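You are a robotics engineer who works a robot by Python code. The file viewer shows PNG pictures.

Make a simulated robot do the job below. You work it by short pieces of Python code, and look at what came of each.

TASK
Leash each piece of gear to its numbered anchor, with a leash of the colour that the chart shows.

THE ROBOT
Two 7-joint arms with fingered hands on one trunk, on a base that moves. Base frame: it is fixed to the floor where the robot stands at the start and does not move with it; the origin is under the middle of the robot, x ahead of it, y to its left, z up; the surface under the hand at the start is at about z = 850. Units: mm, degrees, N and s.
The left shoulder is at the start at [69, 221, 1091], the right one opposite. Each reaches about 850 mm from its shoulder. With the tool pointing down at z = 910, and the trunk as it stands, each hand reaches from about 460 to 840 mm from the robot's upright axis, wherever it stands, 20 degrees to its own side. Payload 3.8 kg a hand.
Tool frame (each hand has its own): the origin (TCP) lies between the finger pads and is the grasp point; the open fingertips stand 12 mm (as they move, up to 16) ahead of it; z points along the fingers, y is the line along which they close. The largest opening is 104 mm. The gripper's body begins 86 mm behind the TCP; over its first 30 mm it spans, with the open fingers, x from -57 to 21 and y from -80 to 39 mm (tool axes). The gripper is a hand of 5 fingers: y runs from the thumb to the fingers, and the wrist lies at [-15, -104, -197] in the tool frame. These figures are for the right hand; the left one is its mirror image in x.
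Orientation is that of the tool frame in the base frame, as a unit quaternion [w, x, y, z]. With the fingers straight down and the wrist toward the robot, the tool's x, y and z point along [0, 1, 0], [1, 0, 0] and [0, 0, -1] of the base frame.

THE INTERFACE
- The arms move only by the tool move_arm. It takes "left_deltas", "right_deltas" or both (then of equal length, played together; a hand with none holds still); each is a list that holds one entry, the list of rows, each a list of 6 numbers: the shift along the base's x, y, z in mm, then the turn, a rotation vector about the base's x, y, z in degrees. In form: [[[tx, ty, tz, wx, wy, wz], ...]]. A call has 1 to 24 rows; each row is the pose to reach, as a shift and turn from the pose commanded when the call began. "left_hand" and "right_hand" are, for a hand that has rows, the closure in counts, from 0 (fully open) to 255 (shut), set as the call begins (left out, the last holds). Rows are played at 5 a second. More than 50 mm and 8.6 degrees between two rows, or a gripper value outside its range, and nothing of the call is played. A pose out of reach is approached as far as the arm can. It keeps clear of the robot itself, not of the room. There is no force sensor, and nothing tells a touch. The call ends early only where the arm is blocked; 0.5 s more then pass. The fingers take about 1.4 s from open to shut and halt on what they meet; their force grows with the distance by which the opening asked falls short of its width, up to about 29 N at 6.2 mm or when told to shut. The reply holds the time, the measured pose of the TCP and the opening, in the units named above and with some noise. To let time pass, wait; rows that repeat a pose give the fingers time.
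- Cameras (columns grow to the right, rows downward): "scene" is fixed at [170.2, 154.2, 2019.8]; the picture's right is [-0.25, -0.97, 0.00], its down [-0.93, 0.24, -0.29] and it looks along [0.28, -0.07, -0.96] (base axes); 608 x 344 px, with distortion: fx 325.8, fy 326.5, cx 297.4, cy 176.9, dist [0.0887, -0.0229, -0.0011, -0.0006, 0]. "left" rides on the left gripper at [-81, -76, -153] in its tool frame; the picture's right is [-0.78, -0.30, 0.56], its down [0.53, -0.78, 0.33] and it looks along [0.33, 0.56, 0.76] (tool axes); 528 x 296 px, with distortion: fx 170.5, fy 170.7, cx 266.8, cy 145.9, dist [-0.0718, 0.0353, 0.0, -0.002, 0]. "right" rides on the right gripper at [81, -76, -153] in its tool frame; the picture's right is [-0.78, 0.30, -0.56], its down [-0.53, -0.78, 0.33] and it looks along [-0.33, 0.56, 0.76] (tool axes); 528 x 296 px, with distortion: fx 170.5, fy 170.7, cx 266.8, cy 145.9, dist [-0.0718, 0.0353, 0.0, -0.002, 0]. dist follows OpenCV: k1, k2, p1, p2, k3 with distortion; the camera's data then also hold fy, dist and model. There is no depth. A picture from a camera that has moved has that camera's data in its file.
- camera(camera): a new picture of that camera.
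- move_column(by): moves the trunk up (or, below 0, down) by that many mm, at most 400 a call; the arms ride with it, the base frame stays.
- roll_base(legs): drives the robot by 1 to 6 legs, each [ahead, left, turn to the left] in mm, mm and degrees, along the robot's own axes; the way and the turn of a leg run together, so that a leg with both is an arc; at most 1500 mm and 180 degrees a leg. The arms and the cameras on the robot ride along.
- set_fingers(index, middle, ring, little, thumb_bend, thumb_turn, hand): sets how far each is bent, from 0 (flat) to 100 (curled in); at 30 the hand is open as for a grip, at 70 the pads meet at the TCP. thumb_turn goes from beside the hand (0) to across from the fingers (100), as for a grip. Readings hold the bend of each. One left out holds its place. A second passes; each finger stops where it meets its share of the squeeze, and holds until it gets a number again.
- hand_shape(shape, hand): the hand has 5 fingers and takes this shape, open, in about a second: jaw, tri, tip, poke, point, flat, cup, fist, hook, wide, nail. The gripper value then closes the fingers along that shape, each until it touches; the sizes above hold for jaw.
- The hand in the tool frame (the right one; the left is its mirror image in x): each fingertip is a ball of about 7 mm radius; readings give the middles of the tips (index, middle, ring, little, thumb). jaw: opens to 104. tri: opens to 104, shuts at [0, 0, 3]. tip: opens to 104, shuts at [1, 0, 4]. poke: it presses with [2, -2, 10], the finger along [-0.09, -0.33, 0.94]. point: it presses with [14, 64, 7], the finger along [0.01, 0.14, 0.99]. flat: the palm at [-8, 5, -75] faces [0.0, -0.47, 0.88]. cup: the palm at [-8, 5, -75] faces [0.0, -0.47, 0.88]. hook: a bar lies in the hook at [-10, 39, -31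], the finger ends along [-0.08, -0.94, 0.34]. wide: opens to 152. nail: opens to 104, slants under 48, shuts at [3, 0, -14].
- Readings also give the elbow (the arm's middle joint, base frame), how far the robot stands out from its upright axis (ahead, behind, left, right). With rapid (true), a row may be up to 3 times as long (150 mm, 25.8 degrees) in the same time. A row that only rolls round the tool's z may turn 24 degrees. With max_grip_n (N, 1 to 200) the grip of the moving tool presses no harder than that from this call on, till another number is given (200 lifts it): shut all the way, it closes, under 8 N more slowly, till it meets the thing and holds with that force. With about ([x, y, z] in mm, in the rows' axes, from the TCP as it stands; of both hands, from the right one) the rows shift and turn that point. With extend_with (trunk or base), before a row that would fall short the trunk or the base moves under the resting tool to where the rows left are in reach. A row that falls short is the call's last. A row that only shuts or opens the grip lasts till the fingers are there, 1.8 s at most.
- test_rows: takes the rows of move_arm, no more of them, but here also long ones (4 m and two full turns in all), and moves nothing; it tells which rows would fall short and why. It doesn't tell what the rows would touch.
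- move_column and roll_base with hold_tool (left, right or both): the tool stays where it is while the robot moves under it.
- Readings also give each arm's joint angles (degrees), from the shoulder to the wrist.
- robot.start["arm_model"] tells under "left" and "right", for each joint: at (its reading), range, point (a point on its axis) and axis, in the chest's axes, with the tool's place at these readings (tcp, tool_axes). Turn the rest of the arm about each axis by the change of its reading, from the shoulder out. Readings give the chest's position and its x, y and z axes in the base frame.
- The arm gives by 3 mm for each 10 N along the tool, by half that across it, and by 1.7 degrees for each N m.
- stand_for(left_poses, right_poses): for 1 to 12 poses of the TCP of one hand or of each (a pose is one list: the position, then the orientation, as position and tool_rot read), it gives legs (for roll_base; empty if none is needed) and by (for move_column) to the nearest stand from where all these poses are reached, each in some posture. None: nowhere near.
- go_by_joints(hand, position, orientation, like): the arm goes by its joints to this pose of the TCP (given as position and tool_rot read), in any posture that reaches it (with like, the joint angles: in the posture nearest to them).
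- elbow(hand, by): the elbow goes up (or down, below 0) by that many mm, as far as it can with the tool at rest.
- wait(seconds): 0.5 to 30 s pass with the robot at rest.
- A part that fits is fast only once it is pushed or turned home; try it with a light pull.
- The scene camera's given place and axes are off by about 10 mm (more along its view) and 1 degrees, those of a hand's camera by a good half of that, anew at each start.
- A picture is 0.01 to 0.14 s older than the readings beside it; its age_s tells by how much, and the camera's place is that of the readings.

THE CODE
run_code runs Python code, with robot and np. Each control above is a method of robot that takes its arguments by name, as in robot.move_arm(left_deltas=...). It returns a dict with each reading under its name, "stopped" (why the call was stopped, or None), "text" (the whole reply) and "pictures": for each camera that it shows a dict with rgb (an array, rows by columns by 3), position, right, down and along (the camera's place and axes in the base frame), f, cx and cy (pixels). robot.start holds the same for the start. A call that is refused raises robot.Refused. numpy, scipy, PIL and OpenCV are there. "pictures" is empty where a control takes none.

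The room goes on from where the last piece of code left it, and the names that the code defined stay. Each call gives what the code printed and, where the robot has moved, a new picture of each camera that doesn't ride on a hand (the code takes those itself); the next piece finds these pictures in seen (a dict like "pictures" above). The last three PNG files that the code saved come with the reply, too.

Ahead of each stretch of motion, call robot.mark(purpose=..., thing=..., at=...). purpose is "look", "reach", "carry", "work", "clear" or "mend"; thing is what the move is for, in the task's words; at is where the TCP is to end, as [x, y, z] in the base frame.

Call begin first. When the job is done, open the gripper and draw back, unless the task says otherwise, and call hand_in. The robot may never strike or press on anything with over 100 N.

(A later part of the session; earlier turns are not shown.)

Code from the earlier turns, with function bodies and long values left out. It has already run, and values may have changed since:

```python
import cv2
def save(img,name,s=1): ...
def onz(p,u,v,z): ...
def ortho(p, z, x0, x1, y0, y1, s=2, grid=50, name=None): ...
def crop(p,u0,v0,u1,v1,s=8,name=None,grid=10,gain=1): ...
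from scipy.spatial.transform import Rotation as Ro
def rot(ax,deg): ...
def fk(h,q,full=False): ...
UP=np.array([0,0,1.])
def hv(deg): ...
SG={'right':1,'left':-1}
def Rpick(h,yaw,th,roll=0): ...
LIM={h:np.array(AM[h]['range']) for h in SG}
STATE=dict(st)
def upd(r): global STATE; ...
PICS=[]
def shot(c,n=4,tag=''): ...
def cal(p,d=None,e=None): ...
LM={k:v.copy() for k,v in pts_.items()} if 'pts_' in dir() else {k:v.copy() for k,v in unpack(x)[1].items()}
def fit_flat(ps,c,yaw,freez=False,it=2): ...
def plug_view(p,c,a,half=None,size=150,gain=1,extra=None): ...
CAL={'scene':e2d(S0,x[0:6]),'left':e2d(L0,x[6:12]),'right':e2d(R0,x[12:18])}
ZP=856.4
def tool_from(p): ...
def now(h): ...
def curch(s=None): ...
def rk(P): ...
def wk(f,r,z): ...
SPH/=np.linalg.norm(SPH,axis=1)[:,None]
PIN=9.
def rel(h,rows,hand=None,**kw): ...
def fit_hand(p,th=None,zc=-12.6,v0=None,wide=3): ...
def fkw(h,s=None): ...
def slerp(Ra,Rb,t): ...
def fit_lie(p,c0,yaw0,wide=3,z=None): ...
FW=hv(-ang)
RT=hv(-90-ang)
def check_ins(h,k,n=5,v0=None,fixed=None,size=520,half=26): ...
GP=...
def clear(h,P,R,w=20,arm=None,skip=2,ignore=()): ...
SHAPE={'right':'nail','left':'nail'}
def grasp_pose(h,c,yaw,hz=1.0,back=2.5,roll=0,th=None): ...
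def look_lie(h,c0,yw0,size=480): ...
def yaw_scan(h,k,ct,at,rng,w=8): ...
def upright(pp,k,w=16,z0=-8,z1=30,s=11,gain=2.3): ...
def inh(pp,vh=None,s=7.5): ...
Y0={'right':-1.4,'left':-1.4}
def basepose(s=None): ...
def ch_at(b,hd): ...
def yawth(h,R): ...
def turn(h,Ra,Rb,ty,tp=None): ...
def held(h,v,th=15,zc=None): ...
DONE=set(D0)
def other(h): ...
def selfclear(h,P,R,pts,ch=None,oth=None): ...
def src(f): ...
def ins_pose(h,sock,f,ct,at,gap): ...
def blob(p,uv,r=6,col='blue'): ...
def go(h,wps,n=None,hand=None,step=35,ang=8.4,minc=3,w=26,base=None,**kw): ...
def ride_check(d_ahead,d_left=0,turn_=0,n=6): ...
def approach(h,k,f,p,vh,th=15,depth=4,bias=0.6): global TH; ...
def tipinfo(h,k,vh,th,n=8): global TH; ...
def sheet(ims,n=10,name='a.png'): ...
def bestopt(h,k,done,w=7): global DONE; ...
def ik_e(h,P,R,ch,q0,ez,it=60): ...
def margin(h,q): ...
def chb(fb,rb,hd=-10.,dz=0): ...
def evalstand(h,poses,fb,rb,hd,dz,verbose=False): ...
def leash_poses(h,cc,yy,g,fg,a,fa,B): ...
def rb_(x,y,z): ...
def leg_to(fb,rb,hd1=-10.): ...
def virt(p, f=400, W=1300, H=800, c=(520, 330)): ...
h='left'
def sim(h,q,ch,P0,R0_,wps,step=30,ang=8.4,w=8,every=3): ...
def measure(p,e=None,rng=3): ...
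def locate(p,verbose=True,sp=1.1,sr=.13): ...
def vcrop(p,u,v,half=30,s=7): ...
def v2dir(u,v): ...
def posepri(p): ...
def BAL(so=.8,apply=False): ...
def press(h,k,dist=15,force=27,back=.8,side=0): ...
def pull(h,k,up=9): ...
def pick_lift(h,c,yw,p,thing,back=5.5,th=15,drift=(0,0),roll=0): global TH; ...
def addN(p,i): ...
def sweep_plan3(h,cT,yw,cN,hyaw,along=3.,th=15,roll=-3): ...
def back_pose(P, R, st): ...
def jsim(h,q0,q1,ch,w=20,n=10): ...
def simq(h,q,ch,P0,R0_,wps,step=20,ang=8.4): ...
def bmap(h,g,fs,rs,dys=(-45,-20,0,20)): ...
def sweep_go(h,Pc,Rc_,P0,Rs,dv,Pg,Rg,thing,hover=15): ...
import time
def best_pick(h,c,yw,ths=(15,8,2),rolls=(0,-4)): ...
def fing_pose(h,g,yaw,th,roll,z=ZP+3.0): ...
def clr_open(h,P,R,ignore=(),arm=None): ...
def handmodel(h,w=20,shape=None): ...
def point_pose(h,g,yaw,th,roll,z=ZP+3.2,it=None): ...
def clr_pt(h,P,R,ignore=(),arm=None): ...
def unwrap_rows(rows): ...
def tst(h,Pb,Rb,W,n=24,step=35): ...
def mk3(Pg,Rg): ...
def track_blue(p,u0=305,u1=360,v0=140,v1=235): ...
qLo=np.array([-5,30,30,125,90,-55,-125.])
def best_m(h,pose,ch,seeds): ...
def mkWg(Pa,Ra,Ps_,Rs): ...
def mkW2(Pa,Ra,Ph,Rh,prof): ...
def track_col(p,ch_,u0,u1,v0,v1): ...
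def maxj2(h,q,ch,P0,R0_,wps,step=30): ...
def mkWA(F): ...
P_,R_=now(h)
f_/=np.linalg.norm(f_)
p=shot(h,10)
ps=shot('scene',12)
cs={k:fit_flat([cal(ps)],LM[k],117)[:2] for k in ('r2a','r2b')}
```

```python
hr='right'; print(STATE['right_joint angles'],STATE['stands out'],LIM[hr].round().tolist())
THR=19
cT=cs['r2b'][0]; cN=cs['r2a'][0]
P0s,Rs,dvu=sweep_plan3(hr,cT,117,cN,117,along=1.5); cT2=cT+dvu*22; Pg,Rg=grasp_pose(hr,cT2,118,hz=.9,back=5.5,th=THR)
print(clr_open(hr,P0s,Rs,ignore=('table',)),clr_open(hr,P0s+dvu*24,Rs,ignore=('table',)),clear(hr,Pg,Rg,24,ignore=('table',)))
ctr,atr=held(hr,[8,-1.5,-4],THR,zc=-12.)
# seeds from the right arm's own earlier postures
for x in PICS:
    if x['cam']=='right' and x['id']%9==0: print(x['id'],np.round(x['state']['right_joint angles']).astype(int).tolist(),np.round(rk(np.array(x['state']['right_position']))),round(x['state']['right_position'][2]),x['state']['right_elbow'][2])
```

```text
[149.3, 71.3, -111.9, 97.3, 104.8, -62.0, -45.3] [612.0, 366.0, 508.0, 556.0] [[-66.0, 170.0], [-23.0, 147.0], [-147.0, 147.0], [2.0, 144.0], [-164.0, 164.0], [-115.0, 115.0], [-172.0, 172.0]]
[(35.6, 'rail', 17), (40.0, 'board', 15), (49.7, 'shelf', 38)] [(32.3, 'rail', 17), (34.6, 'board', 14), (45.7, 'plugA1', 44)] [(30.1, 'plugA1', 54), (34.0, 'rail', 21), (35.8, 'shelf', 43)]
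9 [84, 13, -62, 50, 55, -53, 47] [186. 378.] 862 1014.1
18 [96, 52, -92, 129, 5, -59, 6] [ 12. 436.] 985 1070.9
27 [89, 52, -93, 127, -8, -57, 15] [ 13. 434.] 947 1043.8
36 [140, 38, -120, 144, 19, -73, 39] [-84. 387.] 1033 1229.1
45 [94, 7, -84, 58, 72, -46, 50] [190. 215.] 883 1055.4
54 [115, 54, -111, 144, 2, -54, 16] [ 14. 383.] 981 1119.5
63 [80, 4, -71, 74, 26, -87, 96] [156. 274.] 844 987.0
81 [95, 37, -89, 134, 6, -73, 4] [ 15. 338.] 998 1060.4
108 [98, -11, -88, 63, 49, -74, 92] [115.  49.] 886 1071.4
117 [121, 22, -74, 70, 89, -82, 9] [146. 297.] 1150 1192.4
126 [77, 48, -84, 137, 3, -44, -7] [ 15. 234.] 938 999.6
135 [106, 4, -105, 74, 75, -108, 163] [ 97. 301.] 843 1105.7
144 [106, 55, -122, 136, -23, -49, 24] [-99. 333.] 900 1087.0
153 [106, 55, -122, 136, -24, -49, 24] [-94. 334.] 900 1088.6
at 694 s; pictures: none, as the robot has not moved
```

```python
sP=(np.array([98,-5,-88,70,50,-75,80.]),1070); sI=[(np.array([96,52,-92,129,5,-59,6.]),1060),(np.array([77,48,-84,137,3,-44,-7.]),980),(qLo,880)]
PG=ins_pose(hr,LM['G4'],-13,ctr,atr,0); PA=ins_pose(hr,LM['A3'],-13,ctr,atr,0)
def ev(st):
    ch=chb(*st); o=[best_m(hr,(P0s,Rs),ch,[sP])[0],best_m(hr,(Pg,Rg),ch,[sP])[0]]
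    if min(o)<0: return o
    o+=[best_m(hr,PG,ch,sI[:2])[0],best_m(hr,PA,ch,sI[:2])[0]]
    o+=[best_m(hr,grasp_pose(hr,wk(130,130,ZP),y,hz=.9,back=5),ch,[sP])[0] for y in (0,80)]
    return o
t0=time.time()
for hd in (-10,5,20,35):
    print('hd',hd)
    for fb in (-470,-530,-590,-650):
        print(' ',fb,[ev((fb,rb,hd)) for rb in (110,170,230,290)])
print(time.time()-t0)
```

```text
hd -10
  -470 [[28, 30, 3, -111, 8, 45], [16, 18, 8, 2, 8, 47], [4, 6, 15, 12, 0, 38], [-220, -190]]
  -530 [[28, 29, 14, 1, 15, 41], [16, 17, 18, 9, 3, 37], [2, 3, 25, 18, -270, 32], [-295, -285]]
  -590 [[25, 25, 26, 10, -29, 28], [12, 13, 30, 17, -148, 23], [-94, -101], [-272, -511]]
  -650 [[19, 19, 40, 21, -162, -2], [4, 2, 44, 27, -175, -34], [-485, -485], [-676, -361]]
hd 5
  -470 [[28, 29, -174, -267, 3, 31], [35, 37, -62, -94, 2, 35], [24, 26, 4, 4, 3, 42], [11, 13, 13, 15, 6, 47]]
  -530 [[37, 39, 2, -163, 8, 45], [37, 38, 6, -20, 8, 48], [24, 26, 13, 8, 11, 44], [11, 12, 21, 19, -22, 38]]
  -590 [[48, 48, 14, -10, 15, 41], [36, 37, 17, 6, 14, 38], [23, 24, 23, 14, -30, 33], [7, 8, 31, 24, -107, 26]]
  -650 [[41, 39, 26, 9, -10, 28], [32, 31, 29, 15, -78, 24], [18, 18, 35, 23, -162, 17], [-229, -79]]
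hd 20
  -470 [[15, 16, -552, -445, -1, 18], [27, 27, -314, -207, -3, 22], [40, 40, -128, -59, -3, 28], [33, 35, 2, 6, 0, 36]]
  -530 [[23, 25, -160, -433, 4, 32], [34, 35, -91, -187, 4, 35], [47, 48, 1, -29, 4, 41], [35, 37, 9, 8, 6, 48]]
  -590 [[33, 35, 3, -214, 10, 47], [44, 45, 6, -83, 10, 48], [44, 43, 11, 3, 11, 45], [35, 34, 18, 13, 7, 40]]
  -650 [[44, 47, 15, -23, 17, 40], [45, 43, 17, 3, 18, 37], [37, 35, 22, 11, -9, 34], [26, 25, 28, 19, -87, 28]]
hd 35
  -470 [[2, 4, -314, -390, -11, 10], [13, 14, -519, -285, -18, 12], [25, 26, -420, -144, -24, 16], [39, 39, -160, -28, -22, 23]]
  -530 [[10, 12, -252, -392, 3, 23], [20, 21, -314, -427, 1, 24], [32, 32, -188, -181, 1, 28], [45, 45, -45, -28, 1, 34]]
  -590 [[19, 22, -57, -429, 8, 31], [29, 31, -54, -296, 6, 0], [40, 41, 0, -123, 6, 42], [46, 46, 6, 2, 7, 48]]
  -650 [[30, 33, 9, -189, 14, 0], [39, 42, 9, -116, 13, 46], [48, 47, 11, -5, 13, 43], [40, 39, 16, 8, 14, 40]]
13.3443443775177
at 694 s; pictures: none, as the robot has not moved
```

```python
for st in ((-560,290,12),(-575,300,15),(-580,310,18),(-590,320,20),(-570,320,16),(-560,330,18),(-600,300,18)): print(st,ev(st))
ST=(-575,305,16.)
b,hd0,_=basepose(); AH,LF=hv(hd0),hv(hd0+90)
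def rf(a,l,z): return b*[1,1,0]+AH*a+LF*l+UP*z
h='left'; P_,R_=now(h); print(((P_-b)@AH).round(),((P_-b)@LF).round(),yawth(h,R_))
ax=np.cross(UP,R_[:,2]*[1,1,0]); ax/=np.linalg.norm(ax)
Rt=rot(UP,-28)@rot(ax,22)@R_
WL=[(rf(378,330,930),slerp(R_,Rt,[.06])[0]),(rf(345,290,880),slerp(R_,Rt,[.35])[0]),(rf(335,220,800),slerp(R_,Rt,[.75])[0]),(rf(335,165,735),Rt)]
qL_,_,_=sim(h,np.array(STATE['left_joint angles']),curch(),P_,R_,WL,step=35,every=1,w=15); print(tst(h,P_,R_,WL))
# the resting left arm at the new stand
ch2=chb(*ST); Pf,Tf,ptsf,_=fk(h,qL_,True); Pw=ch2[1]@Pf+ch2[0]; Rw=ch2[1]@Tf; pw=ptsf@ch2[1].T+ch2[0]
print(np.round(rk(Pw)),clear(h,Pw,Rw,15,pw,skip=0),[np.round(rk(x)).tolist() for x in pw[[1,3,5]]])
for nm,pose,sd in (('sw',(P0s,Rs),sP),('G4',PG,sI[0]),('A3',PA,sI[0]),('A3b',PA,sI[1])):
    qq,e,pts=ik_e(hr,*pose,ch2,*sd); print(nm,qq.round(),round(e,1),np.round(rk(pts[3])),int(pts[3][2]),'self',round(selfclear(hr,*pose,pts,oth=(Pw,Rw,pw))),clear(hr,*pose,5,pts)[:3],'wrist in chest',(ch2[1].T@(pts[5]-ch2[0])).round())
```

```text
(-560, 290, 12) [22, 23, 20, 16, -7, 39]
(-575, 300, 15) [24, 26, 21, 17, -17, 38]
(-580, 310, 18) [27, 28, 21, 17, -14, 38]
(-590, 320, 20) [28, 28, 22, 18, -25, 37]
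(-570, 320, 16) [21, 23, 22, 19, -28, 37]
(-560, 330, 18) [22, 24, 21, 19, -14, 39]
(-600, 300, 18) [29, 29, 22, 17, -29, 35]
429.0 338.0 (np.float64(-189.84476830570884), np.float64(-76.81206861120079))
0 [262. 110. 931.] [ -16.   12.   50.  137.  101.  -74. -132.] 0.0 el [-586.  229.] 835 [(46.5, 'plugA4', 15), (48.1, 'plugA5', 14)] 322
1 [236. 104. 920.] [ -20.    9.   52.  139.  103.  -77. -134.] 0.0 el [-606.  244.] 840 [(60.9, 'rail', 15), (62.1, 'plugA5', 14)] 322
2 [217.  91. 900.] [ -23.    8.   51.  140.  104.  -79. -136.] 0.0 el [-620.  250.] 846 [(53.4, 'table', 15), (65.9, 'rail', 15)] 322
3 [202.  75. 878.] [ -26.    8.   48.  140.  103.  -81. -138.] 0.0 el [-631.  254.] 852 [(45.0, 'table', 15), (66.7, 'board', 15)] 322
4 [194.  56. 855.] [ -27.    8.   44.  140.  100.  -81. -140.] 0.0 el [-638.  252.] 857 [(39.3, 'table', 15), (66.7, 'board', 15)] 322
5 [187.  36. 831.] [ -29.   10.   39.  139.   97.  -81. -141.] 0.0 el [-641.  247.] 861 [(39.1, 'table', 15), (67.1, 'board', 15)] 322
6 [181.  17. 807.] [ -29.   12.   33.  138.   94.  -80. -142.] 0.0 el [-641.  239.] 864 [(39.0, 'table', 15), (67.0, 'board', 15)] 322
7 [176.  -3. 783.] [ -30.   14.   28.  136.   91.  -78. -142.] 0.0 el [-638.  230.] 865 [(42.9, 'table', 15), (65.9, 'board', 15)] 322
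8 [173. -24. 759.] [ -29.   16.   22.  133.   89.  -76. -143.] 0.0 el [-632.  221.] 864 [(50.5, 'table', 38), (64.0, 'board', 15)] 322
9 [169. -44. 735.] [ -27.   19.   16.  130.   86.  -73. -142.] 0.0 el [-623.  211.] 862 [(50.9, 'table', 38), (61.8, 'board', 15)] 322
every row is in reach
[-348.    8.] [(126.3, 'side', 57), (188.2, 'table', 39), (215.5, 'board', 39)] [[-612.0, 76.0], [-791.0, 51.0], [-500.0, -102.0]]
sw [ 97.   2. -89.  64.  64. -58.  63.] 0.0 [-163.  324.] 1069 self 259 [(25.6, 'table', 27), (49.7, 'shelf', 38), (50.7, 'rail', 18)] wrist in chest [509.  75.  65.]
G4 [  94.   50. -101.  123.   -5.  -63.   21.] 0.0 [-138.  564.] 1060 self 242 [(-1.1, 'plugG3', 27), (-0.8, 'G5', 15), (0.6, 'G3', 27)] wrist in chest [ 372. -125.  -34.]
A3 [  97.   31. -110.  127.   -6.  -86.   30.] 0.0 [-123.  469.] 1060 self 130 [(3.2, 'plugA4', 15), (3.6, 'plugA2', 27), (4.0, 'rail', 15)] wrist in chest [302. -33. -75.]
A3b [ 76.  34. -92. 127. -14. -83.  14.] 0.0 [-145.  495.] 980 self 130 [(3.2, 'plugA4', 15), (3.6, 'plugA2', 27), (4.0, 'rail', 15)] wrist in chest [302. -33. -75.]
at 694 s; pictures: scene
```

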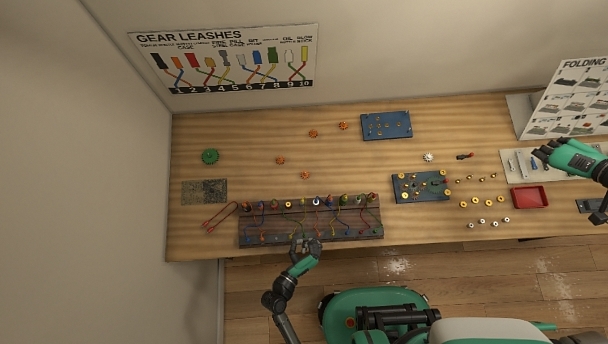

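```python
ST=(-572,300,15.)
WL=[(rf(378,330,930),slerp(R_,Rt,[.06])[0]),(rf(345,292,880),slerp(R_,Rt,[.33])[0]),(rf(338,240,810),slerp(R_,Rt,[.68])[0]),(rf(340,200,755),slerp(R_,Rt,[.92])[0])]
print(tst('left',P_,R_,WL))
robot.mark(purpose='clear',thing='left hand, to rest',at=WL[-1][0].round(0).tolist())
r=go('left',WL,step=35,w=15); print(r['stopped'],r['stands out'])
lg=leg_to(*ST); print(lg); rc=ride_check(*lg,n=8); print(rc)
assert min(x[0] for o in rc for x in o)>30 and not r['stopped']
robot.mark(purpose='reach',thing='red leash plug',at=P0s.round(0).tolist())
r=upd(robot.roll_base(legs=[lg])); print(r['robot x, y, heading'],rk(basepose()[0]),r['stopped'],np.round(rk(now('right')[0])),np.round(rk(now('left')[0])))
h='right'; p=shot(h,5); save(p['rgb'],'b.png',2)
```

```text
every row is in reach
preview 8 (37.4, 'table', 15) 5 0.0 [ -27.   17.   23.  131.   90.  -78. -143.]
left at [180.6  -9.7 753.7] err [ 0.4  0.3 -1.3] [0.1 0.  0.3] w 14.6 q [-28, 20, 23, 131, 92, -75, -144] elbow [-215.2, 191.5, 868.2] t 696.1
None [612.0, 366.0, 423.0, 557.0]
[22.0, 237.5, 25.0]
[[(228.0, 'gearbox', 3), (56.8, 'table', 38)], [(217.8, 'gearbox', 0), (69.0, 'table', 38)], [(217.6, 'gearbox', 15), (83.8, 'table', 38)], [(217.6, 'gearbox', 15), (101.1, 'table', 38)], [(216.0, 'plugG10', 3), (120.8, 'table', 38)], [(199.1, 'plugG10', 3), (142.9, 'table', 38)], [(192.7, 'plugG10', 15), (126.6, 'side', 57)], [(189.0, 'plugG8', 0), (93.7, 'side', 57)]]
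[-178.0, 90.0, 15.1] (np.float64(-574.1000777196249), np.float64(299.16516555787257)) None [ 97. 354.] [-352.  -28.]
at 698 s; pictures: scene, b.png
```

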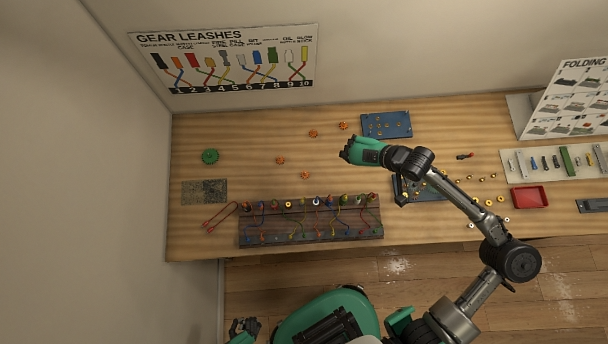

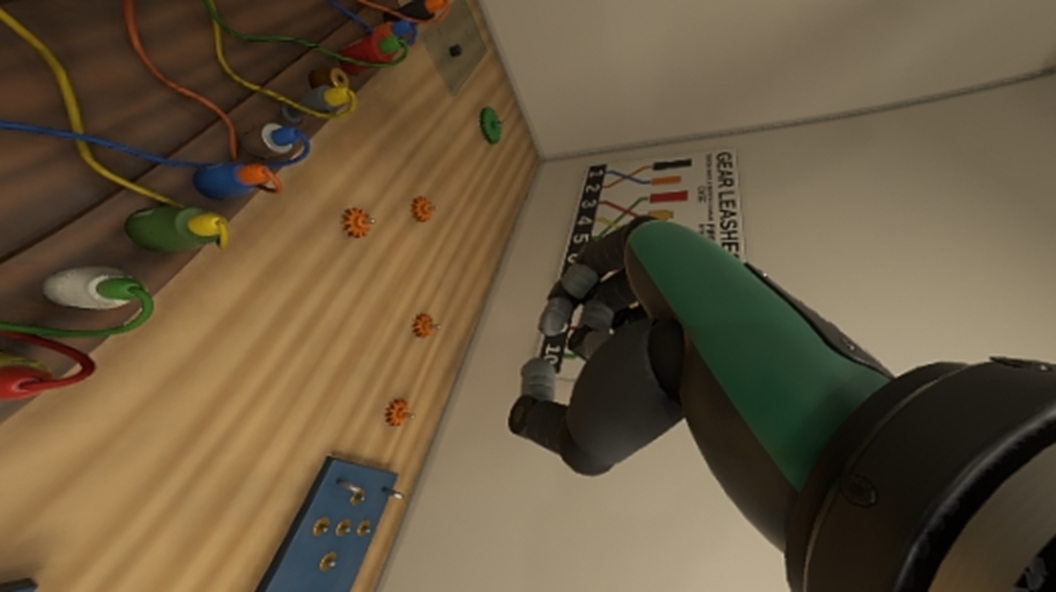

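```python
Pa,Ra=now(h); print(yawth(h,Ra),STATE['right_fingertips'][0])
Wg=[(wk(50,200,1105),turn(h,Ra,Rs,.3,.4)),(wk(-25,30,1055),turn(h,Ra,Rs,.7,.8)),(P0s+UP*120+RT*30,turn(h,Ra,Rs,.97,1)),(P0s+UP*62,Rs)]
SHAPE[h]='jaw'
_=sim(h,np.array(STATE['right_joint angles']),curch(),Pa,Ra,Wg+[(P0s,Rs)],step=40,every=2,w=86)
SHAPE[h]='nail'
print(tst(h,Pa,Ra,Wg+[(P0s,Rs)],step=40))
for nm,pose in (('G4',PG),('A3',PA)):
    print(nm,robot.stand_for(right_poses=[list(pose[0])+list(np.roll(Ro.from_matrix(pose[1]).as_quat(),1))])['text'].replace('\n',' '))
```

```text
(np.float64(165.18992276795458), np.float64(-35.09765630771561)) [3.3, 13.9, -13.9]
0 [ 465.  -47. 1125.] [ 141.   67. -103.   97.  101.  -64.  -34.] 0.0 el [-202.  651.] 1178 [(175.8, 'plugG8', 14), (182.9, 'plugG10', 14)] 322
2 [ 456.   30. 1112.] [131.  55. -94.  93.  97. -69. -16.] 0.0 el [-169.  597.] 1185 [(154.8, 'plugG8', 14), (161.6, 'plugG7', 14)] 322
4 [ 444.  106. 1096.] [125.  44. -89.  88.  94. -72.   1.] 0.0 el [-148.  542.] 1185 [(136.3, 'plugG5', 14), (146.5, 'plugG3', 2)] 322
6 [ 426.  179. 1076.] [121.  34. -86.  84.  91. -72.  18.] 0.0 el [-137.  491.] 1179 [(120.7, 'plugG5', 14), (122.9, 'plugG1', 2)] 322
8 [ 408.  252. 1054.] [117.  24. -85.  78.  88. -72.  32.] 0.0 el [-135.  438.] 1168 [(86.7, 'plugG1', 2), (112.7, 'G1', 2)] 322
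10 [ 386.  319. 1020.] [113.  16. -85.  76.  81. -69.  47.] 0.0 el [-139.  394.] 1152 [(76.5, 'plugG1', 33), (98.4, 'G1', 2)] 322
12 [369. 379. 977.] [108.   7. -86.  71.  75. -65.  60.] 0.0 el [-151.  351.] 1128 [(69.3, 'plugG1', 37), (80.7, 'G1', 37)] 296
14 [371. 405. 907.] [101.   2. -88.  65.  68. -60.  62.] 0.0 el [-161.  326.] 1091 [(50.1, 'table', 2), (50.5, 'rail', 14)] 264
15 [371. 407. 868.] [ 97.   2. -89.  64.  65. -58.  63.] 0.0 el [-163.  324.] 1070 [(11.2, 'table', 2), (35.6, 'rail', 17)] 253
every row is in reach
G4 legs: [] by: 0.0
A3 legs: [] by: 0.0
at 698 s; pictures: scene
```

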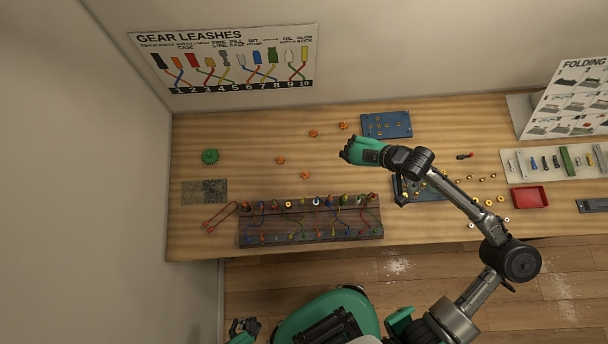

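```python
SHAPE[h]='jaw'
try: r=go(h,Wg,step=38,hand=48,w=86)
finally: SHAPE[h]='nail'
p=shot(h,6)
cs={k:fit_lie(p,cs[k][0],117) for k in ('r2a','r2b')}; print(cs,STATE['right_fingertips'])
sheet([plug_view(cal(p),cc,hv(yy),half=28,size=400,gain=1.8) for cc,yy in cs.values()]+[cv2.resize(p['rgb'],None,fx=1.6,fy=1.6)])
```

```text
preview 15 (67.6, 'rail', 14) 14 0.0 [103.   2. -87.  65.  70. -62.  61.]
right at [369.2 404.9 929.9] err [-2.2 -1.7 -0.2] [0.1 0.1 0.1] w 84.6 q [124, -3, -118, 65, 101, -44, 63] elbow [202.0, 3.2, 1186.8] t 702.0
{'r2a': (array([423.435, 438.944, 856.63 ]), np.float64(117.49929452521039)), 'r2b': (array([399.014, 425.991, 856.63 ]), np.float64(116.84880246209137))} [[0.4, 49.6, 4.2], [-7.4, -3.2, -47.5], [-24.3, -7.0, -56.4], [-37.2, -7.9, -62.6], [-0.4, -49.3, 2.9]]
at 702 s; pictures: scene, a.png
```

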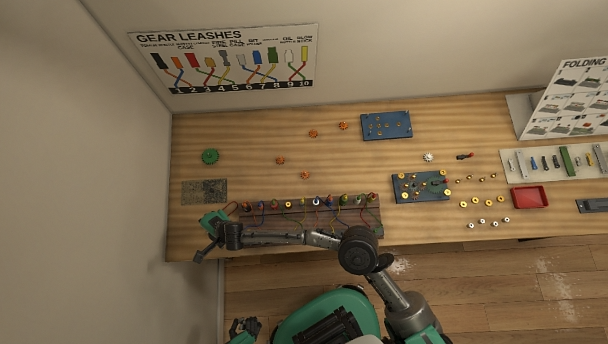

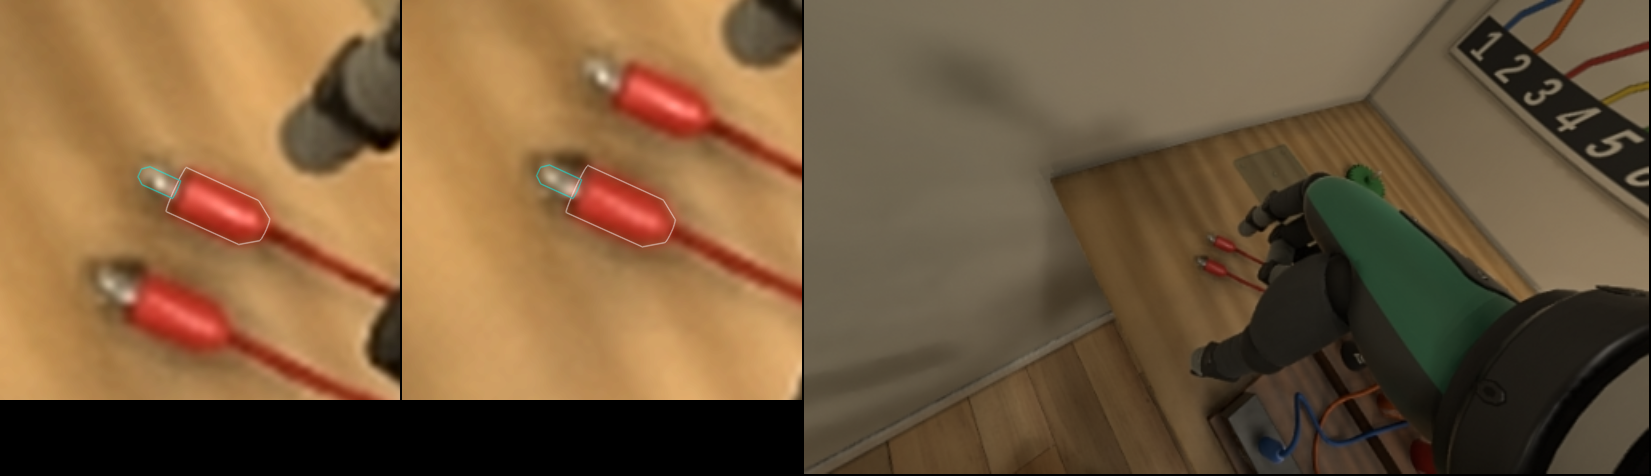

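```python
cT=cs['r2b'][0]; cN=cs['r2a'][0]
P0s,Rs,dvu=sweep_plan3(h,cT,117,cN,117,along=1.5)
SHAPE[h]='jaw'
try: r=go(h,[(P0s+UP*24,Rs)],step=16,w=86)
finally: SHAPE[h]='nail'
p=shot(h,6); cs={'r2a':fit_lie(p,cN,117),'r2b':fit_lie(p,cT,117)}; print(cs); P_,R_=tool_from(p)
sheet([plug_view(cal(p),cc,hv(yy),half=34,size=480,gain=1.8,extra=[P_+R_@np.array(STATE[h+'_fingertips'][0])+7*SPH]) for cc,yy in cs.values()])
```

```text
preview 3 (35.2, 'table', 2) 2 0.0 [ 112.   -1. -106.   65.   83.  -50.   66.]
right at [369.8 409.7 893.7] err [ 2.9 -0.9  1.6] [ 0.1  0.1 -0.1] w 84.6 q [114, -2, -111, 64, 88, -47, 66] elbow [212.4, 6.6, 1147.9] t 703.5
{'r2a': (array([426.65 , 437.402, 856.63 ]), np.float64(116.89497750559423)), 'r2b': (array([401.711, 424.661, 856.63 ]), np.float64(119.40152115179704))}
at 704 s; pictures: scene, a.png
```

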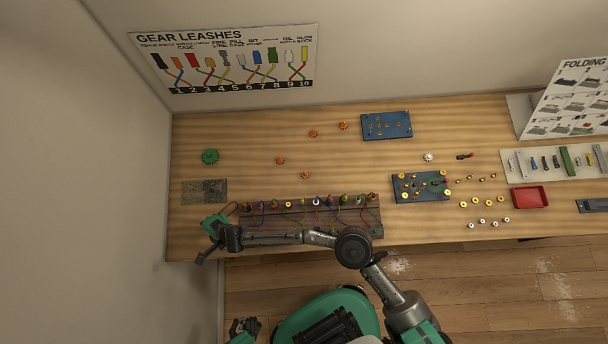

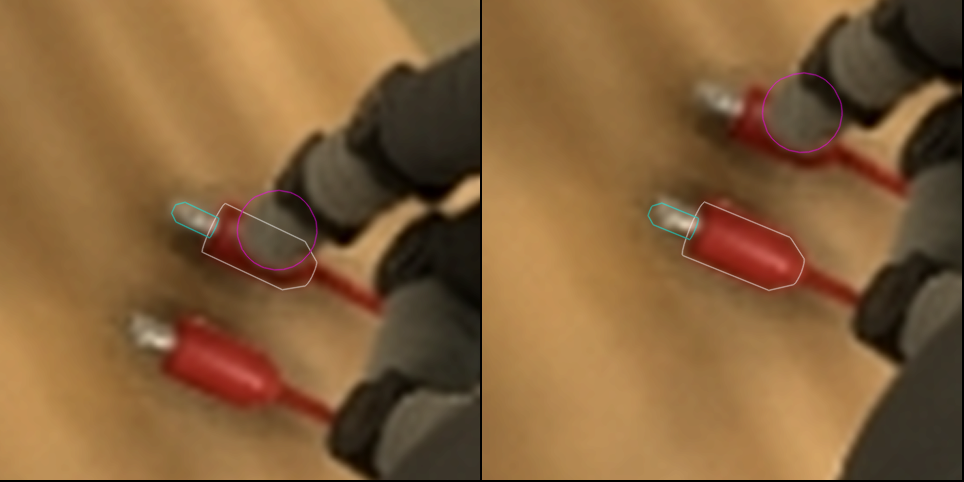

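```python
cT=cs['r2b'][0]; cN=cs['r2a'][0]
P0s,Rs,dvu=sweep_plan3(h,cT,117,cN,117,along=1.5); cT2=cT+dvu*21.5; Pg,Rg=grasp_pose(h,cT2,120,hz=.9,back=5.5,th=THR)
print(clear(h,Pg,Rg,24))
Pc=tool_from(p)[0].copy(); Pc[2]=np.mean([Pc[2],STATE[h+'_position'][2],fkw(h)[0][2]+.3])
r=sweep_go(h,Pc,R_,P0s,Rs,dvu*24,Pg,Rg,'red leash plug')
p,c,yw,im=look_lie(h,cT2,123); print(c-cN); sheet([im,cv2.resize(p['rgb'],None,fx=1.6,fy=1.6)],2)
```

```text
[(-1.0, 'table', 15), (31.4, 'plugA1', 54), (35.3, 'rail', 21)]
right at [347.1 399.1 868.9] moved [-22.7 -10.6 -24.8] [-0.  -0.5 -0.2] w 84.6 tips [0.4, 49.6, 4.2] [-0.4, -49.3, 2.9] t 705.6
right at [383.5 413.3 857.8] moved [ 36.4  14.2 -11. ] [ 4.8 -0.6  3.2] w 20.2 tips [2.8, 14.1, -15.7] [2.6, -17.5, -15.6] t 707.4
lie [382.9 412.5 856.6] 124.1 was [382.6 414.9 856.6] 123
[-43.773 -24.898   0.   ]
at 707 s; pictures: scene, a.png
```

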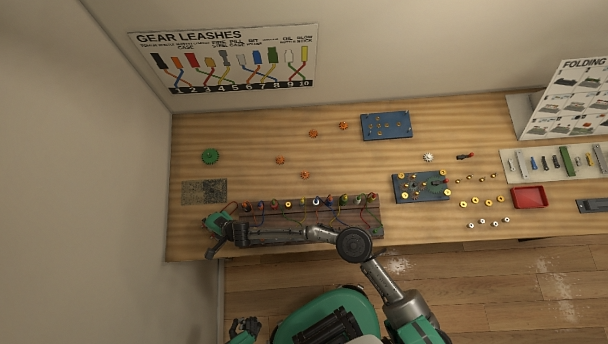

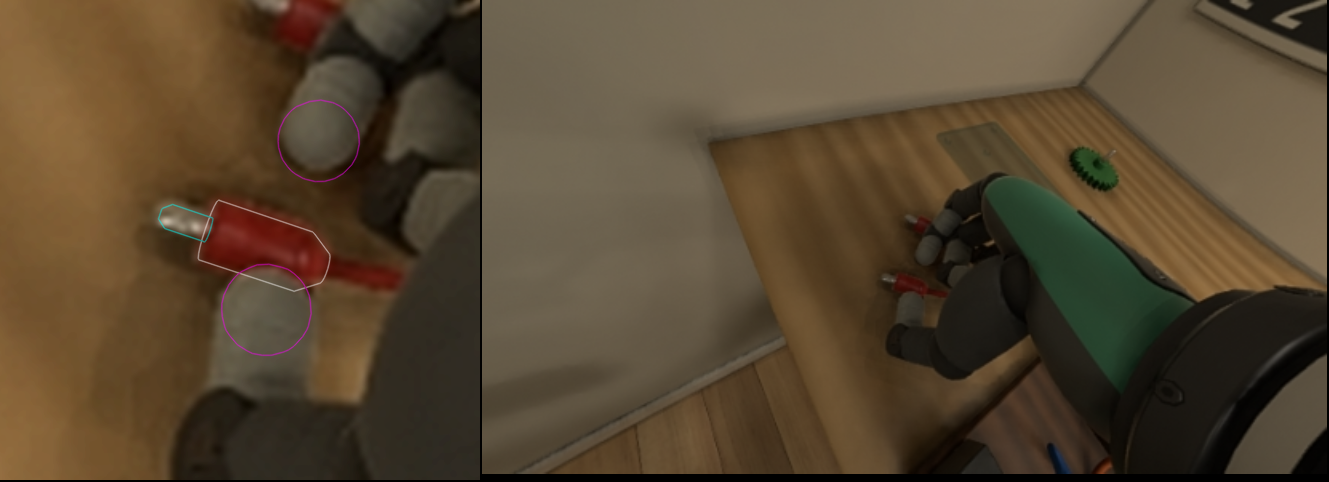

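```python
p,vh=pick_lift(h,c,120,p,'red leash plug',back=5.8,th=THR,drift=(5,-6))
```

```text
right at [384.4 410.  844.2] err [-0.6  0.4  1.4] [0.1 0.1 0.1] w 22.8 q [105, 1, -108, 62, 80, -39, 63] t 708.6
["right joints allow a turn about the tool's z of: [50.0, -60.0]"]
right at [384.5 410.1 844.1] moved [ 0.1  0.2 -0.1] [ 0.  0. -0.] w 11.5 tips [2.6, 10.8, -14.4] [3.1, -13.8, -14.4] t 709.3
right at [390.1 403.  888. ] moved [ 5.6 -7.2 43.9] [-0.2  0.1 -0.1] w 6.9 tips [4.1, 10.2, -13.1] [3.4, -12.7, -14.9] t 710.8
in hand [ 9.  -2.8 -2. ] [  8.4  -2.2 -11.4]
at 711 s; pictures: scene, a.png
```

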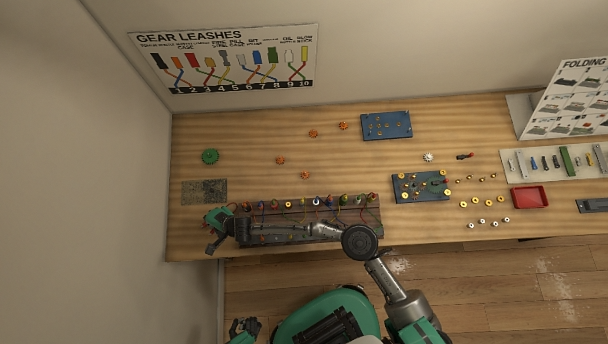

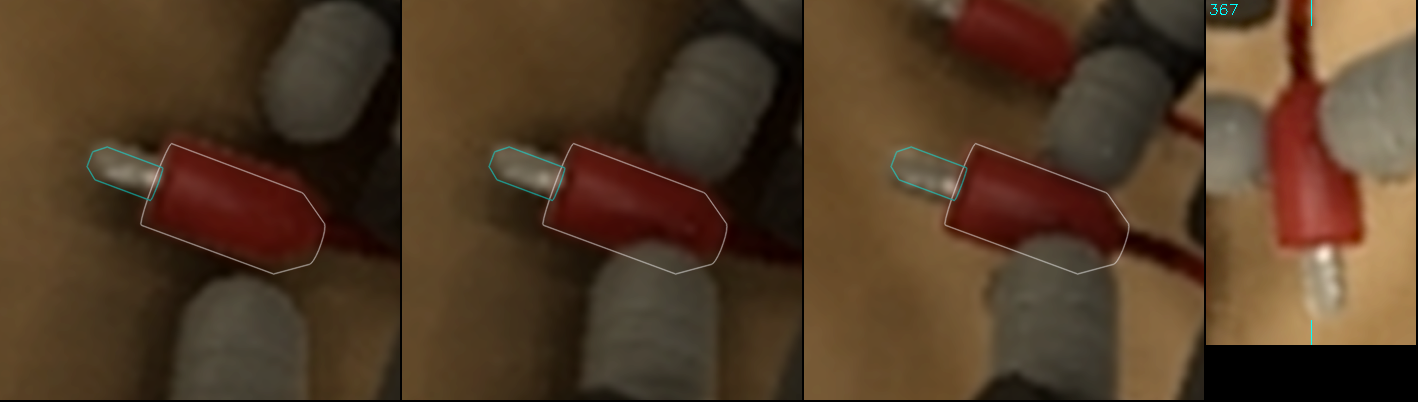

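```python
DONE.add('G4'); ch=curch()
for f in (160,140,120,100):
    for r_ in (10,40,70,100):
        row=[]
        for y in (-20,10,40,70,100,130):
            pose=grasp_pose(h,wk(f,r_,ZP),y,hz=.9,back=5.5,th=15); cl=clear(h,*pose,24,ignore=('table',))[0][0]
            row.append('%3d/%4d'%(min(cl,30),max(-99,best_m(h,pose,ch,[sP])[0])))
        print(f,r_,'d%d'%np.hypot(f,r_-144),'y0 %d'%(-10.3+np.degrees(np.arctan2(144-r_,f))),'  '.join(row))
DONE.discard('G4')
```

```text
160 10 d208 y0 29  30/ -99   30/ -99   17/ -71   24/   5   30/   4   30/ -75
160 40 d190 y0 22  26/ -99   14/ -99    5/ -23   -5/  17    7/  15   27/ -39
160 70 d176 y0 14   9/ -99   -5/ -99  -12/   9  -13/  23   -6/  21   11/ -12
160 100 d165 y0 5   3/ -99  -10/ -66  -15/  19  -14/  28  -14/  26  -10/   7
140 10 d193 y0 33  30/ -99   25/ -99    7/ -40   25/  15   30/  15   30/ -40
140 40 d174 y0 26  30/ -99   21/ -99   16/   3   -1/  22    8/  22   28/  -7
140 70 d158 y0 17  27/ -99    7/ -85    0/  17  -13/  28   -7/  26    0/  11
140 100 d146 y0 7  23/ -99    8/ -25   -8/  24  -15/  32  -13/  30  -11/  17
120 10 d179 y0 37  24/ -99    8/ -99   -3/ -11   16/  20   30/  21   30/  -5
120 40 d158 y0 30  24/ -99    5/ -99    5/  13    7/  27   15/  26   28/  13
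120 70 d140 y0 21  24/ -99    6/ -50    3/  22    5/  32   -7/  31    0/  19
120 100 d127 y0 9  24/ -99   11/  -3    0/  28   -1/  36  -13/  34   -8/  23
100 10 d167 y0 42   5/ -99   -6/ -99  -17/   8    0/  25   16/  26   30/  13
100 40 d144 y0 35   5/ -99  -13/ -71   -9/  19   -5/  30   22/  31   30/  20
100 70 d124 y0 26   5/ -99   -9/ -15  -15/  26   -3/  35    2/  35   11/  25
100 100 d109 y0 13   5/ -80   -7/  12  -17/  26    5/  39    5/  38   -7/  28
at 711 s; pictures: none, as the robot has not moved
```

```python
vh=np.array([9,-2.8,-5.5]); ct,at=held(h,vh,THR); print(ct)
for x in yaw_scan(h,'G4',ct,at,range(-22,-5,3),w=4): print(x)
P_,R_=now(h); q0_=np.array(STATE['right_joint angles']); ch=curch()
W1=[(wk(-58,-105,960),Rpick(h,119,20,2)),(wk(-50,-100,1040),Rpick(h,117,22,6)),(wk(-42,-105,1112),Rpick(h,114,24,10)),(wk(0,-95,1165),Rpick(h,112,24,14)),(wk(70,-48,1170),Rpick(h,112,20,18)),(wk(128,10,1156),Rpick(h,112,14,20))]
q,Pa,Ra=sim(h,q0_,ch,P_,R_,W1,step=20,every=3); print(tst(h,P_,R_,W1)); print()
F=-14; Ph,Rh=ins_pose(h,LM['G4'],F,ct,at,PIN+38); print(yawth(h,Rh),Ph)
def mkW2(Pa,Ra,Ph,Rh):
    return [(Pa*[1,1,0]+UP*1110,turn(h,Ra,Rh,.05,.03)),(wk(120,44,1086),turn(h,Ra,Rh,.2,.17)),(wk(84,98,1044),turn(h,Ra,Rh,.6,.52)),(Ph+UP*26+FW*14-RT*8,turn(h,Ra,Rh,1,.92)),(Ph,Rh)]
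W2=mkW2(Pa,Ra,Ph,Rh)
_=sim(h,q,ch,Pa,Ra,W2+[(Ph-UP*47,Rh)],step=18,every=2,w=4)
```

```text
[  8.654  -2.437 -11.904]
(-22, [(-4.7, 'G3'), (-1.5, 'plugG3')])
(-19, [(-2.9, 'G3'), (-1.9, 'plugG3')])
(-16, [(-2.0, 'plugG3'), (-1.1, 'G3')])
(-13, [(-1.7, 'plugG3'), (0.6, 'G5')])
(-10, [(-1.0, 'plugG3'), (0.2, 'G5')])
(-7, [(-1.1, 'G5'), (-0.1, 'plugG3')])
0 [393. 401. 907.] [ 109.    5. -102.   66.   81.  -45.   60.] 0.0 el [-154.  341.] 1122 [(42.5, 'plugG1', 43), (50.8, 'G1', 43)] 279
3 [400. 394. 964.] [108.   8. -92.  67.  77. -52.  59.] 0.0 el [-149.  353.] 1126 [(63.1, 'plugG1', 38), (70.4, 'G1', 38)] 309
6 [ 405.  389. 1021.] [110.   9. -85.  69.  74. -57.  59.] 0.0 el [-147.  361.] 1136 [(92.8, 'plugG1', 38), (111.7, 'G1', 38)] 322
9 [ 412.  389. 1079.] [112.   8. -80.  67.  72. -60.  59.] 0.0 el [-150.  359.] 1151 [(140.9, 'plugG1', 38), (160.2, 'side', 7)] 322
12 [ 430.  385. 1131.] [115.   7. -76.  62.  71. -61.  57.] 0.0 el [-156.  354.] 1166 [(164.4, 'side', 7), (188.2, 'plugG1', 38)] 322
15 [ 465.  364. 1165.] [116.   7. -73.  55.  71. -61.  51.] 0.0 el [-159.  354.] 1175 [(180.6, 'side', 7), (199.2, 'plugG8', 100)] 322
18 [ 506.  324. 1169.] [115.  10. -71.  53.  70. -60.  43.] 0.0 el [-151.  369.] 1171 [(192.7, 'plugG8', 100), (201.1, 'plugG10', 100)] 322
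21 [ 541.  278. 1162.] [114.  14. -70.  53.  68. -60.  37.] 0.0 el [-143.  388.] 1164 [(185.3, 'plugG8', 100), (186.7, 'plugG10', 100)] 322
23 [ 562.  247. 1156.] [113.  17. -69.  53.  67. -59.  34.] 0.0 el [-138.  401.] 1158 [(177.8, 'plugG10', 100), (181.3, 'plugG8', 100)] 322
every row is in reach

(np.float64(165.807788327878), np.float64(-71.0812386887567)) [426.522 137.226 968.154]
0 [ 562.  247. 1139.] [111.  17. -69.  55.  66. -59.  33.] 0.0 el [-135.  404.] 1149 [(168.4, 'plugG10', 100), (173.6, 'plugG8', 100)] 322
2 [ 560.  241. 1108.] [108.  20. -70.  59.  66. -58.  31.] 0.0 el [-130.  415.] 1134 [(152.2, 'plugG10', 100), (162.3, 'plugA10', 100)] 322
4 [ 548.  218. 1087.] [107.  23. -71.  65.  66. -62.  22.] 0.0 el [-127.  433.] 1129 [(145.2, 'plugG10', 100), (156.3, 'plugA10', 100)] 322
6 [ 530.  196. 1069.] [106.  29. -73.  76.  62. -63.  16.] 0.0 el [-124.  460.] 1123 [(133.3, 'plugG3', 15), (140.4, 'plugG10', 100)] 322
8 [ 509.  176. 1050.] [106.  34. -76.  87.  58. -65.   9.] 0.0 el [-124.  486.] 1117 [(111.8, 'plugG3', 15), (127.9, 'plugG5', 15)] 322
10 [ 486.  161. 1030.] [103.  40. -79. 101.  47. -64.   8.] 0.0 el [-126.  518.] 1105 [(89.8, 'plugG3', 14), (93.2, 'plugG5', 15)] 322
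12 [ 461.  151. 1009.] [ 99.  46. -82. 114.  31. -62.   9.] 0.0 el [-132.  547.] 1087 [(57.7, 'plugG5', 17), (60.3, 'plugG3', 3)] 319
14 [438. 141. 986.] [ 93.  50. -85. 123.  12. -62.   9.] 0.0 el [-140.  567.] 1064 [(25.2, 'plugG5', 15), (30.3, 'plugG3', 5)] 291
16 [427. 137. 955.] [ 86.  50. -87. 125.  -1. -65.  12.] 0.0 el [-145.  569.] 1038 [(4.9, 'plugG5', 15), (11.0, 'plugG3', 6)] 270
18 [427. 137. 921.] [ 80.  50. -86. 123.  -7. -63.  14.] 0.0 el [-150.  569.] 1017 [(-1.8, 'plugG3', 27), (0.2, 'G3', 6)] 259
at 711 s; pictures: scene
```

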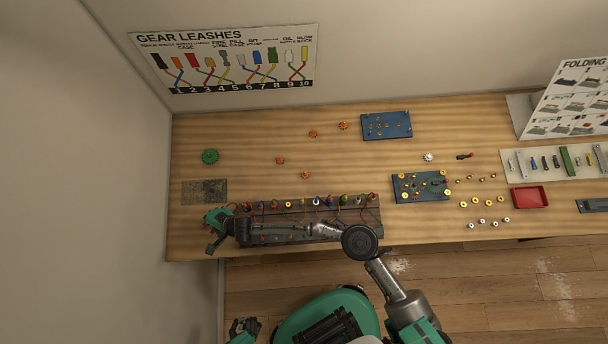

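```python
robot.mark(purpose='carry',thing='red leash',at=W1[-1][0].round(0).tolist())
r=go(h,W1,step=18,w=8)
ims=[]
for i in range(3):
    p=shot(h,1); ims.append(p['rgb']); time.sleep(.5)
print(fit_hand(p,th=THR,v0=vh)[2]); sheet([np.clip(x*1.5,0,255).astype(np.uint8) for x in ims],3,'b.png')
```

```text
preview 26 (42.1, 'plugG1', 43) 0 0.0 [113.  16. -69.  53.  67. -59.  34.]
right at [ 560.6  246.6 1154.6] err [-1.6 -0.6 -1.4] [ 0.2  0.  -0.3] w 5.9 q [125, 18, -96, 53, 88, -49, 37] elbow [217.4, -98.2, 1202.9] t 717.0
[ 9.698 -4.904 -2.341]
at 718 s; pictures: scene, b.png
```

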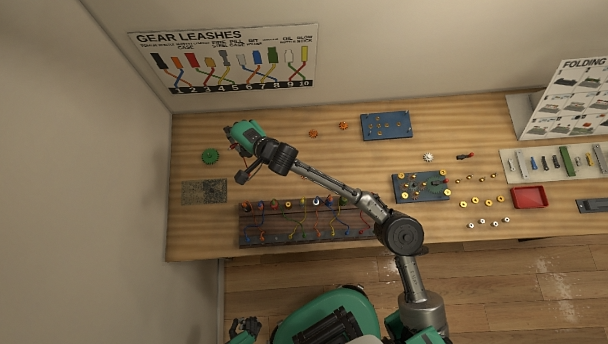

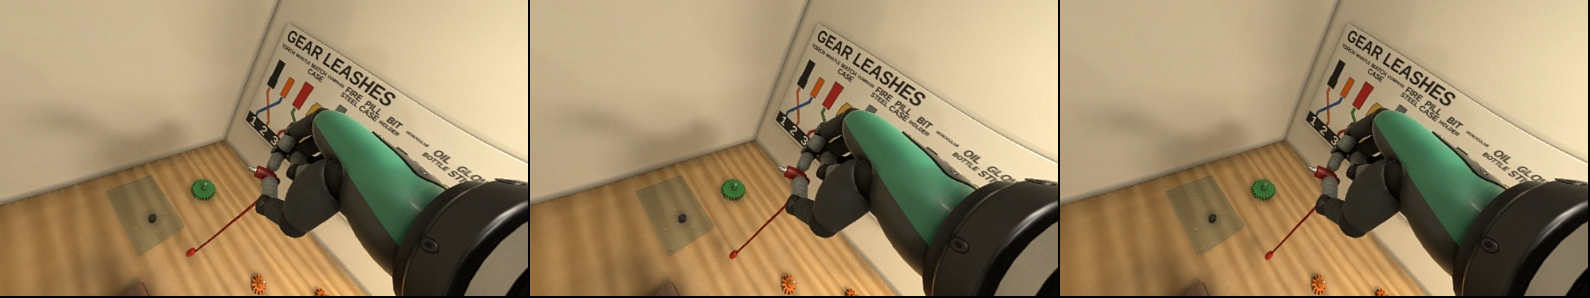

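```python
time.sleep(2)
p=shot(h,14); 
tr=track_col(p,0,170,240,235,275); print(np.round(rk(onz(cal(p),*tr,917))))
for th in (15,19,25,32,40): print(th,fit_hand(p,th=th,v0=[9.5,-4,-3])[2].round(1))
print(STATE['right_fingertips'])
sheet([inh(PICS[367]),inh(p),crop(PICS[367],240,150,290,195,13,gain=2.2),crop(p,240,150,290,195,13,gain=1.9)])
```

```text
[119.  23.]
15 [ 9.6 -4.9 -4. ]
19 [ 9.7 -4.9 -2.2]
25 [ 9.5 -4.7  6.7]
32 [ 9.3 -4.8 10. ]
40 [ 9.6 -4.6 12.5]
[[3.6, 8.6, -13.3], [-9.4, -2.9, -53.1], [-25.1, -5.9, -61.6], [-35.8, -6.7, -66.3], [3.4, -12.7, -14.9]]
at 720 s; pictures: a.png
```

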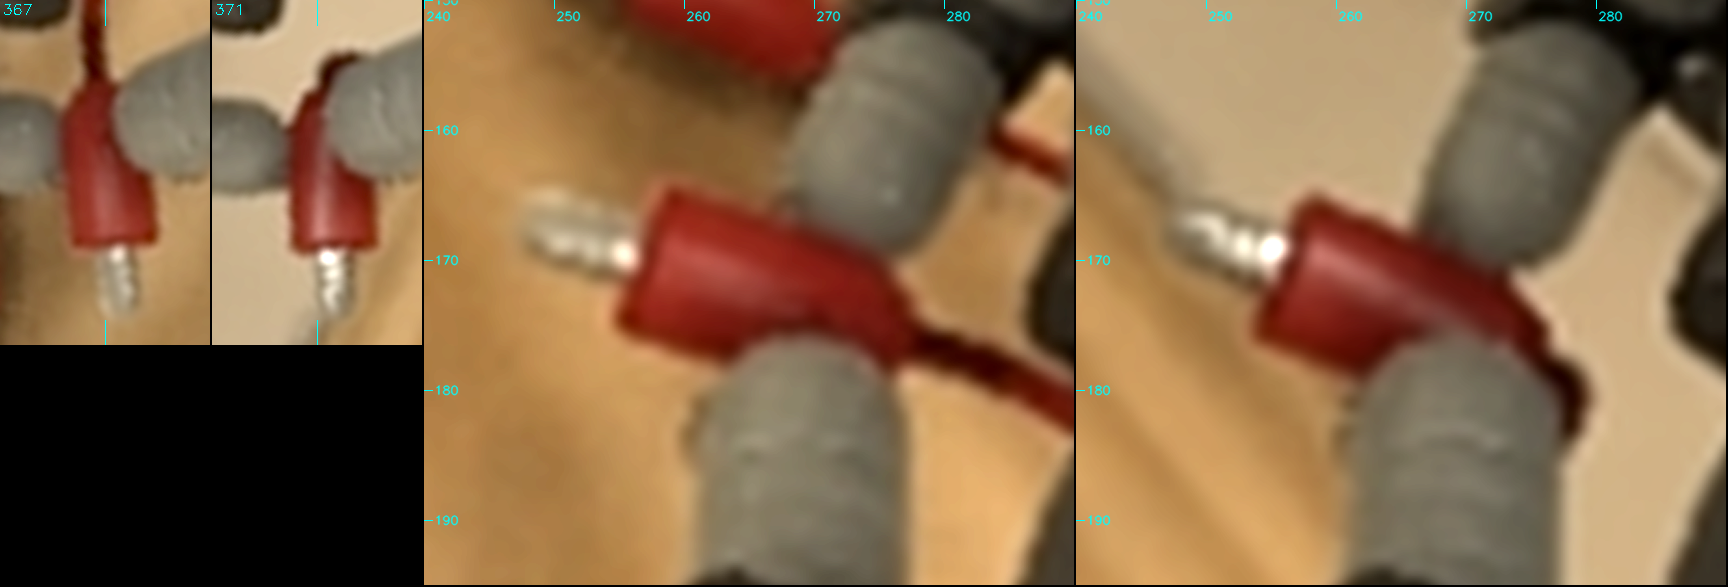

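```python
vh=np.array([9.7,-4.7,-2.]); ct,at=held(h,vh,THR,zc=-9.3); print(ct,held(h,vh,THR)[0])
sc=yaw_scan(h,'G4',ct,at,range(-16,1,2),w=4); print(sc); F=max(sc,key=lambda x:x[1][0][0])[0]
Ph,Rh=ins_pose(h,LM['G4'],F,ct,at,PIN+40); Pa,Ra=now(h); W2=mkW2(Pa,Ra,Ph,Rh); W2[0]=(W2[0][0]+FW*6-RT*3,W2[0][1]); W2[1]=(wk(126,42,1086),W2[1][1])
print(F,tst(h,Pa,Ra,W2+[(Ph-UP*55,Rh)],step=16))
robot.mark(purpose='carry',thing='red leash plug to the compass',at=Ph.round(0).tolist())
r=go(h,W2,step=16,ang=7,w=6)
TH=THR
p,c_,a_,v_,im=check_ins(h,'G4',n=6,v0=vh,size=500,half=40)
sheet([im,cv2.resize(p['rgb'],None,fx=1.7,fy=1.7,interpolation=cv2.INTER_CUBIC),inh(p)],3,'d.png')
```

```text
[ 8.077 -3.026 -9.3  ] [ 8.323 -3.28  -9.8  ]
[(-16, [(-3.9, 'plugG3'), (0.1, 'G3')]), (-14, [(-3.3, 'plugG3'), (0.6, 'G3')]), (-12, [(-2.5, 'plugG3'), (0.6, 'G3')]), (-10, [(-1.7, 'plugG3'), (0.6, 'G3')]), (-8, [(-0.7, 'plugG3'), (0.7, 'G3')]), (-6, [(0.4, 'plugG3'), (0.9, 'G3')]), (-4, [(-0.4, 'G5'), (1.2, 'G3')]), (-2, [(-1.6, 'G5'), (1.4, 'rail')]), (0, [(-2.8, 'G5'), (-1.6, 'rail')])]
-6 every row is in reach
preview 19 (10.0, 'plugG5', 15) 18 0.0 [ 89.  55. -86. 127.   7. -55.   4.]
right at [425.7 140.2 972.3] err [ 1.6 -0.2  2. ] [-0.3 -0.   0. ] w 5.9 q [116, 51, -114, 126, 6, -53, 22] elbow [192.0, -260.7, 1134.0] t 724.1
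locate ['G1', 'G2', 'G3', 'G4', 'G5'] rms 0.43 shift [ 0.7  1.2 -1. ] prior [ 0.3  1.8 -1.2] cam shift [ 0.7   1.29 -1.03  0.02  0.01  0.03]
G4 fit [10.4 -4.6  2.8] tip-sock: depth -1.1 left 1.6 up 39.9 lean depth 1.8 left 4.0
at 725 s; pictures: scene, d.png
```

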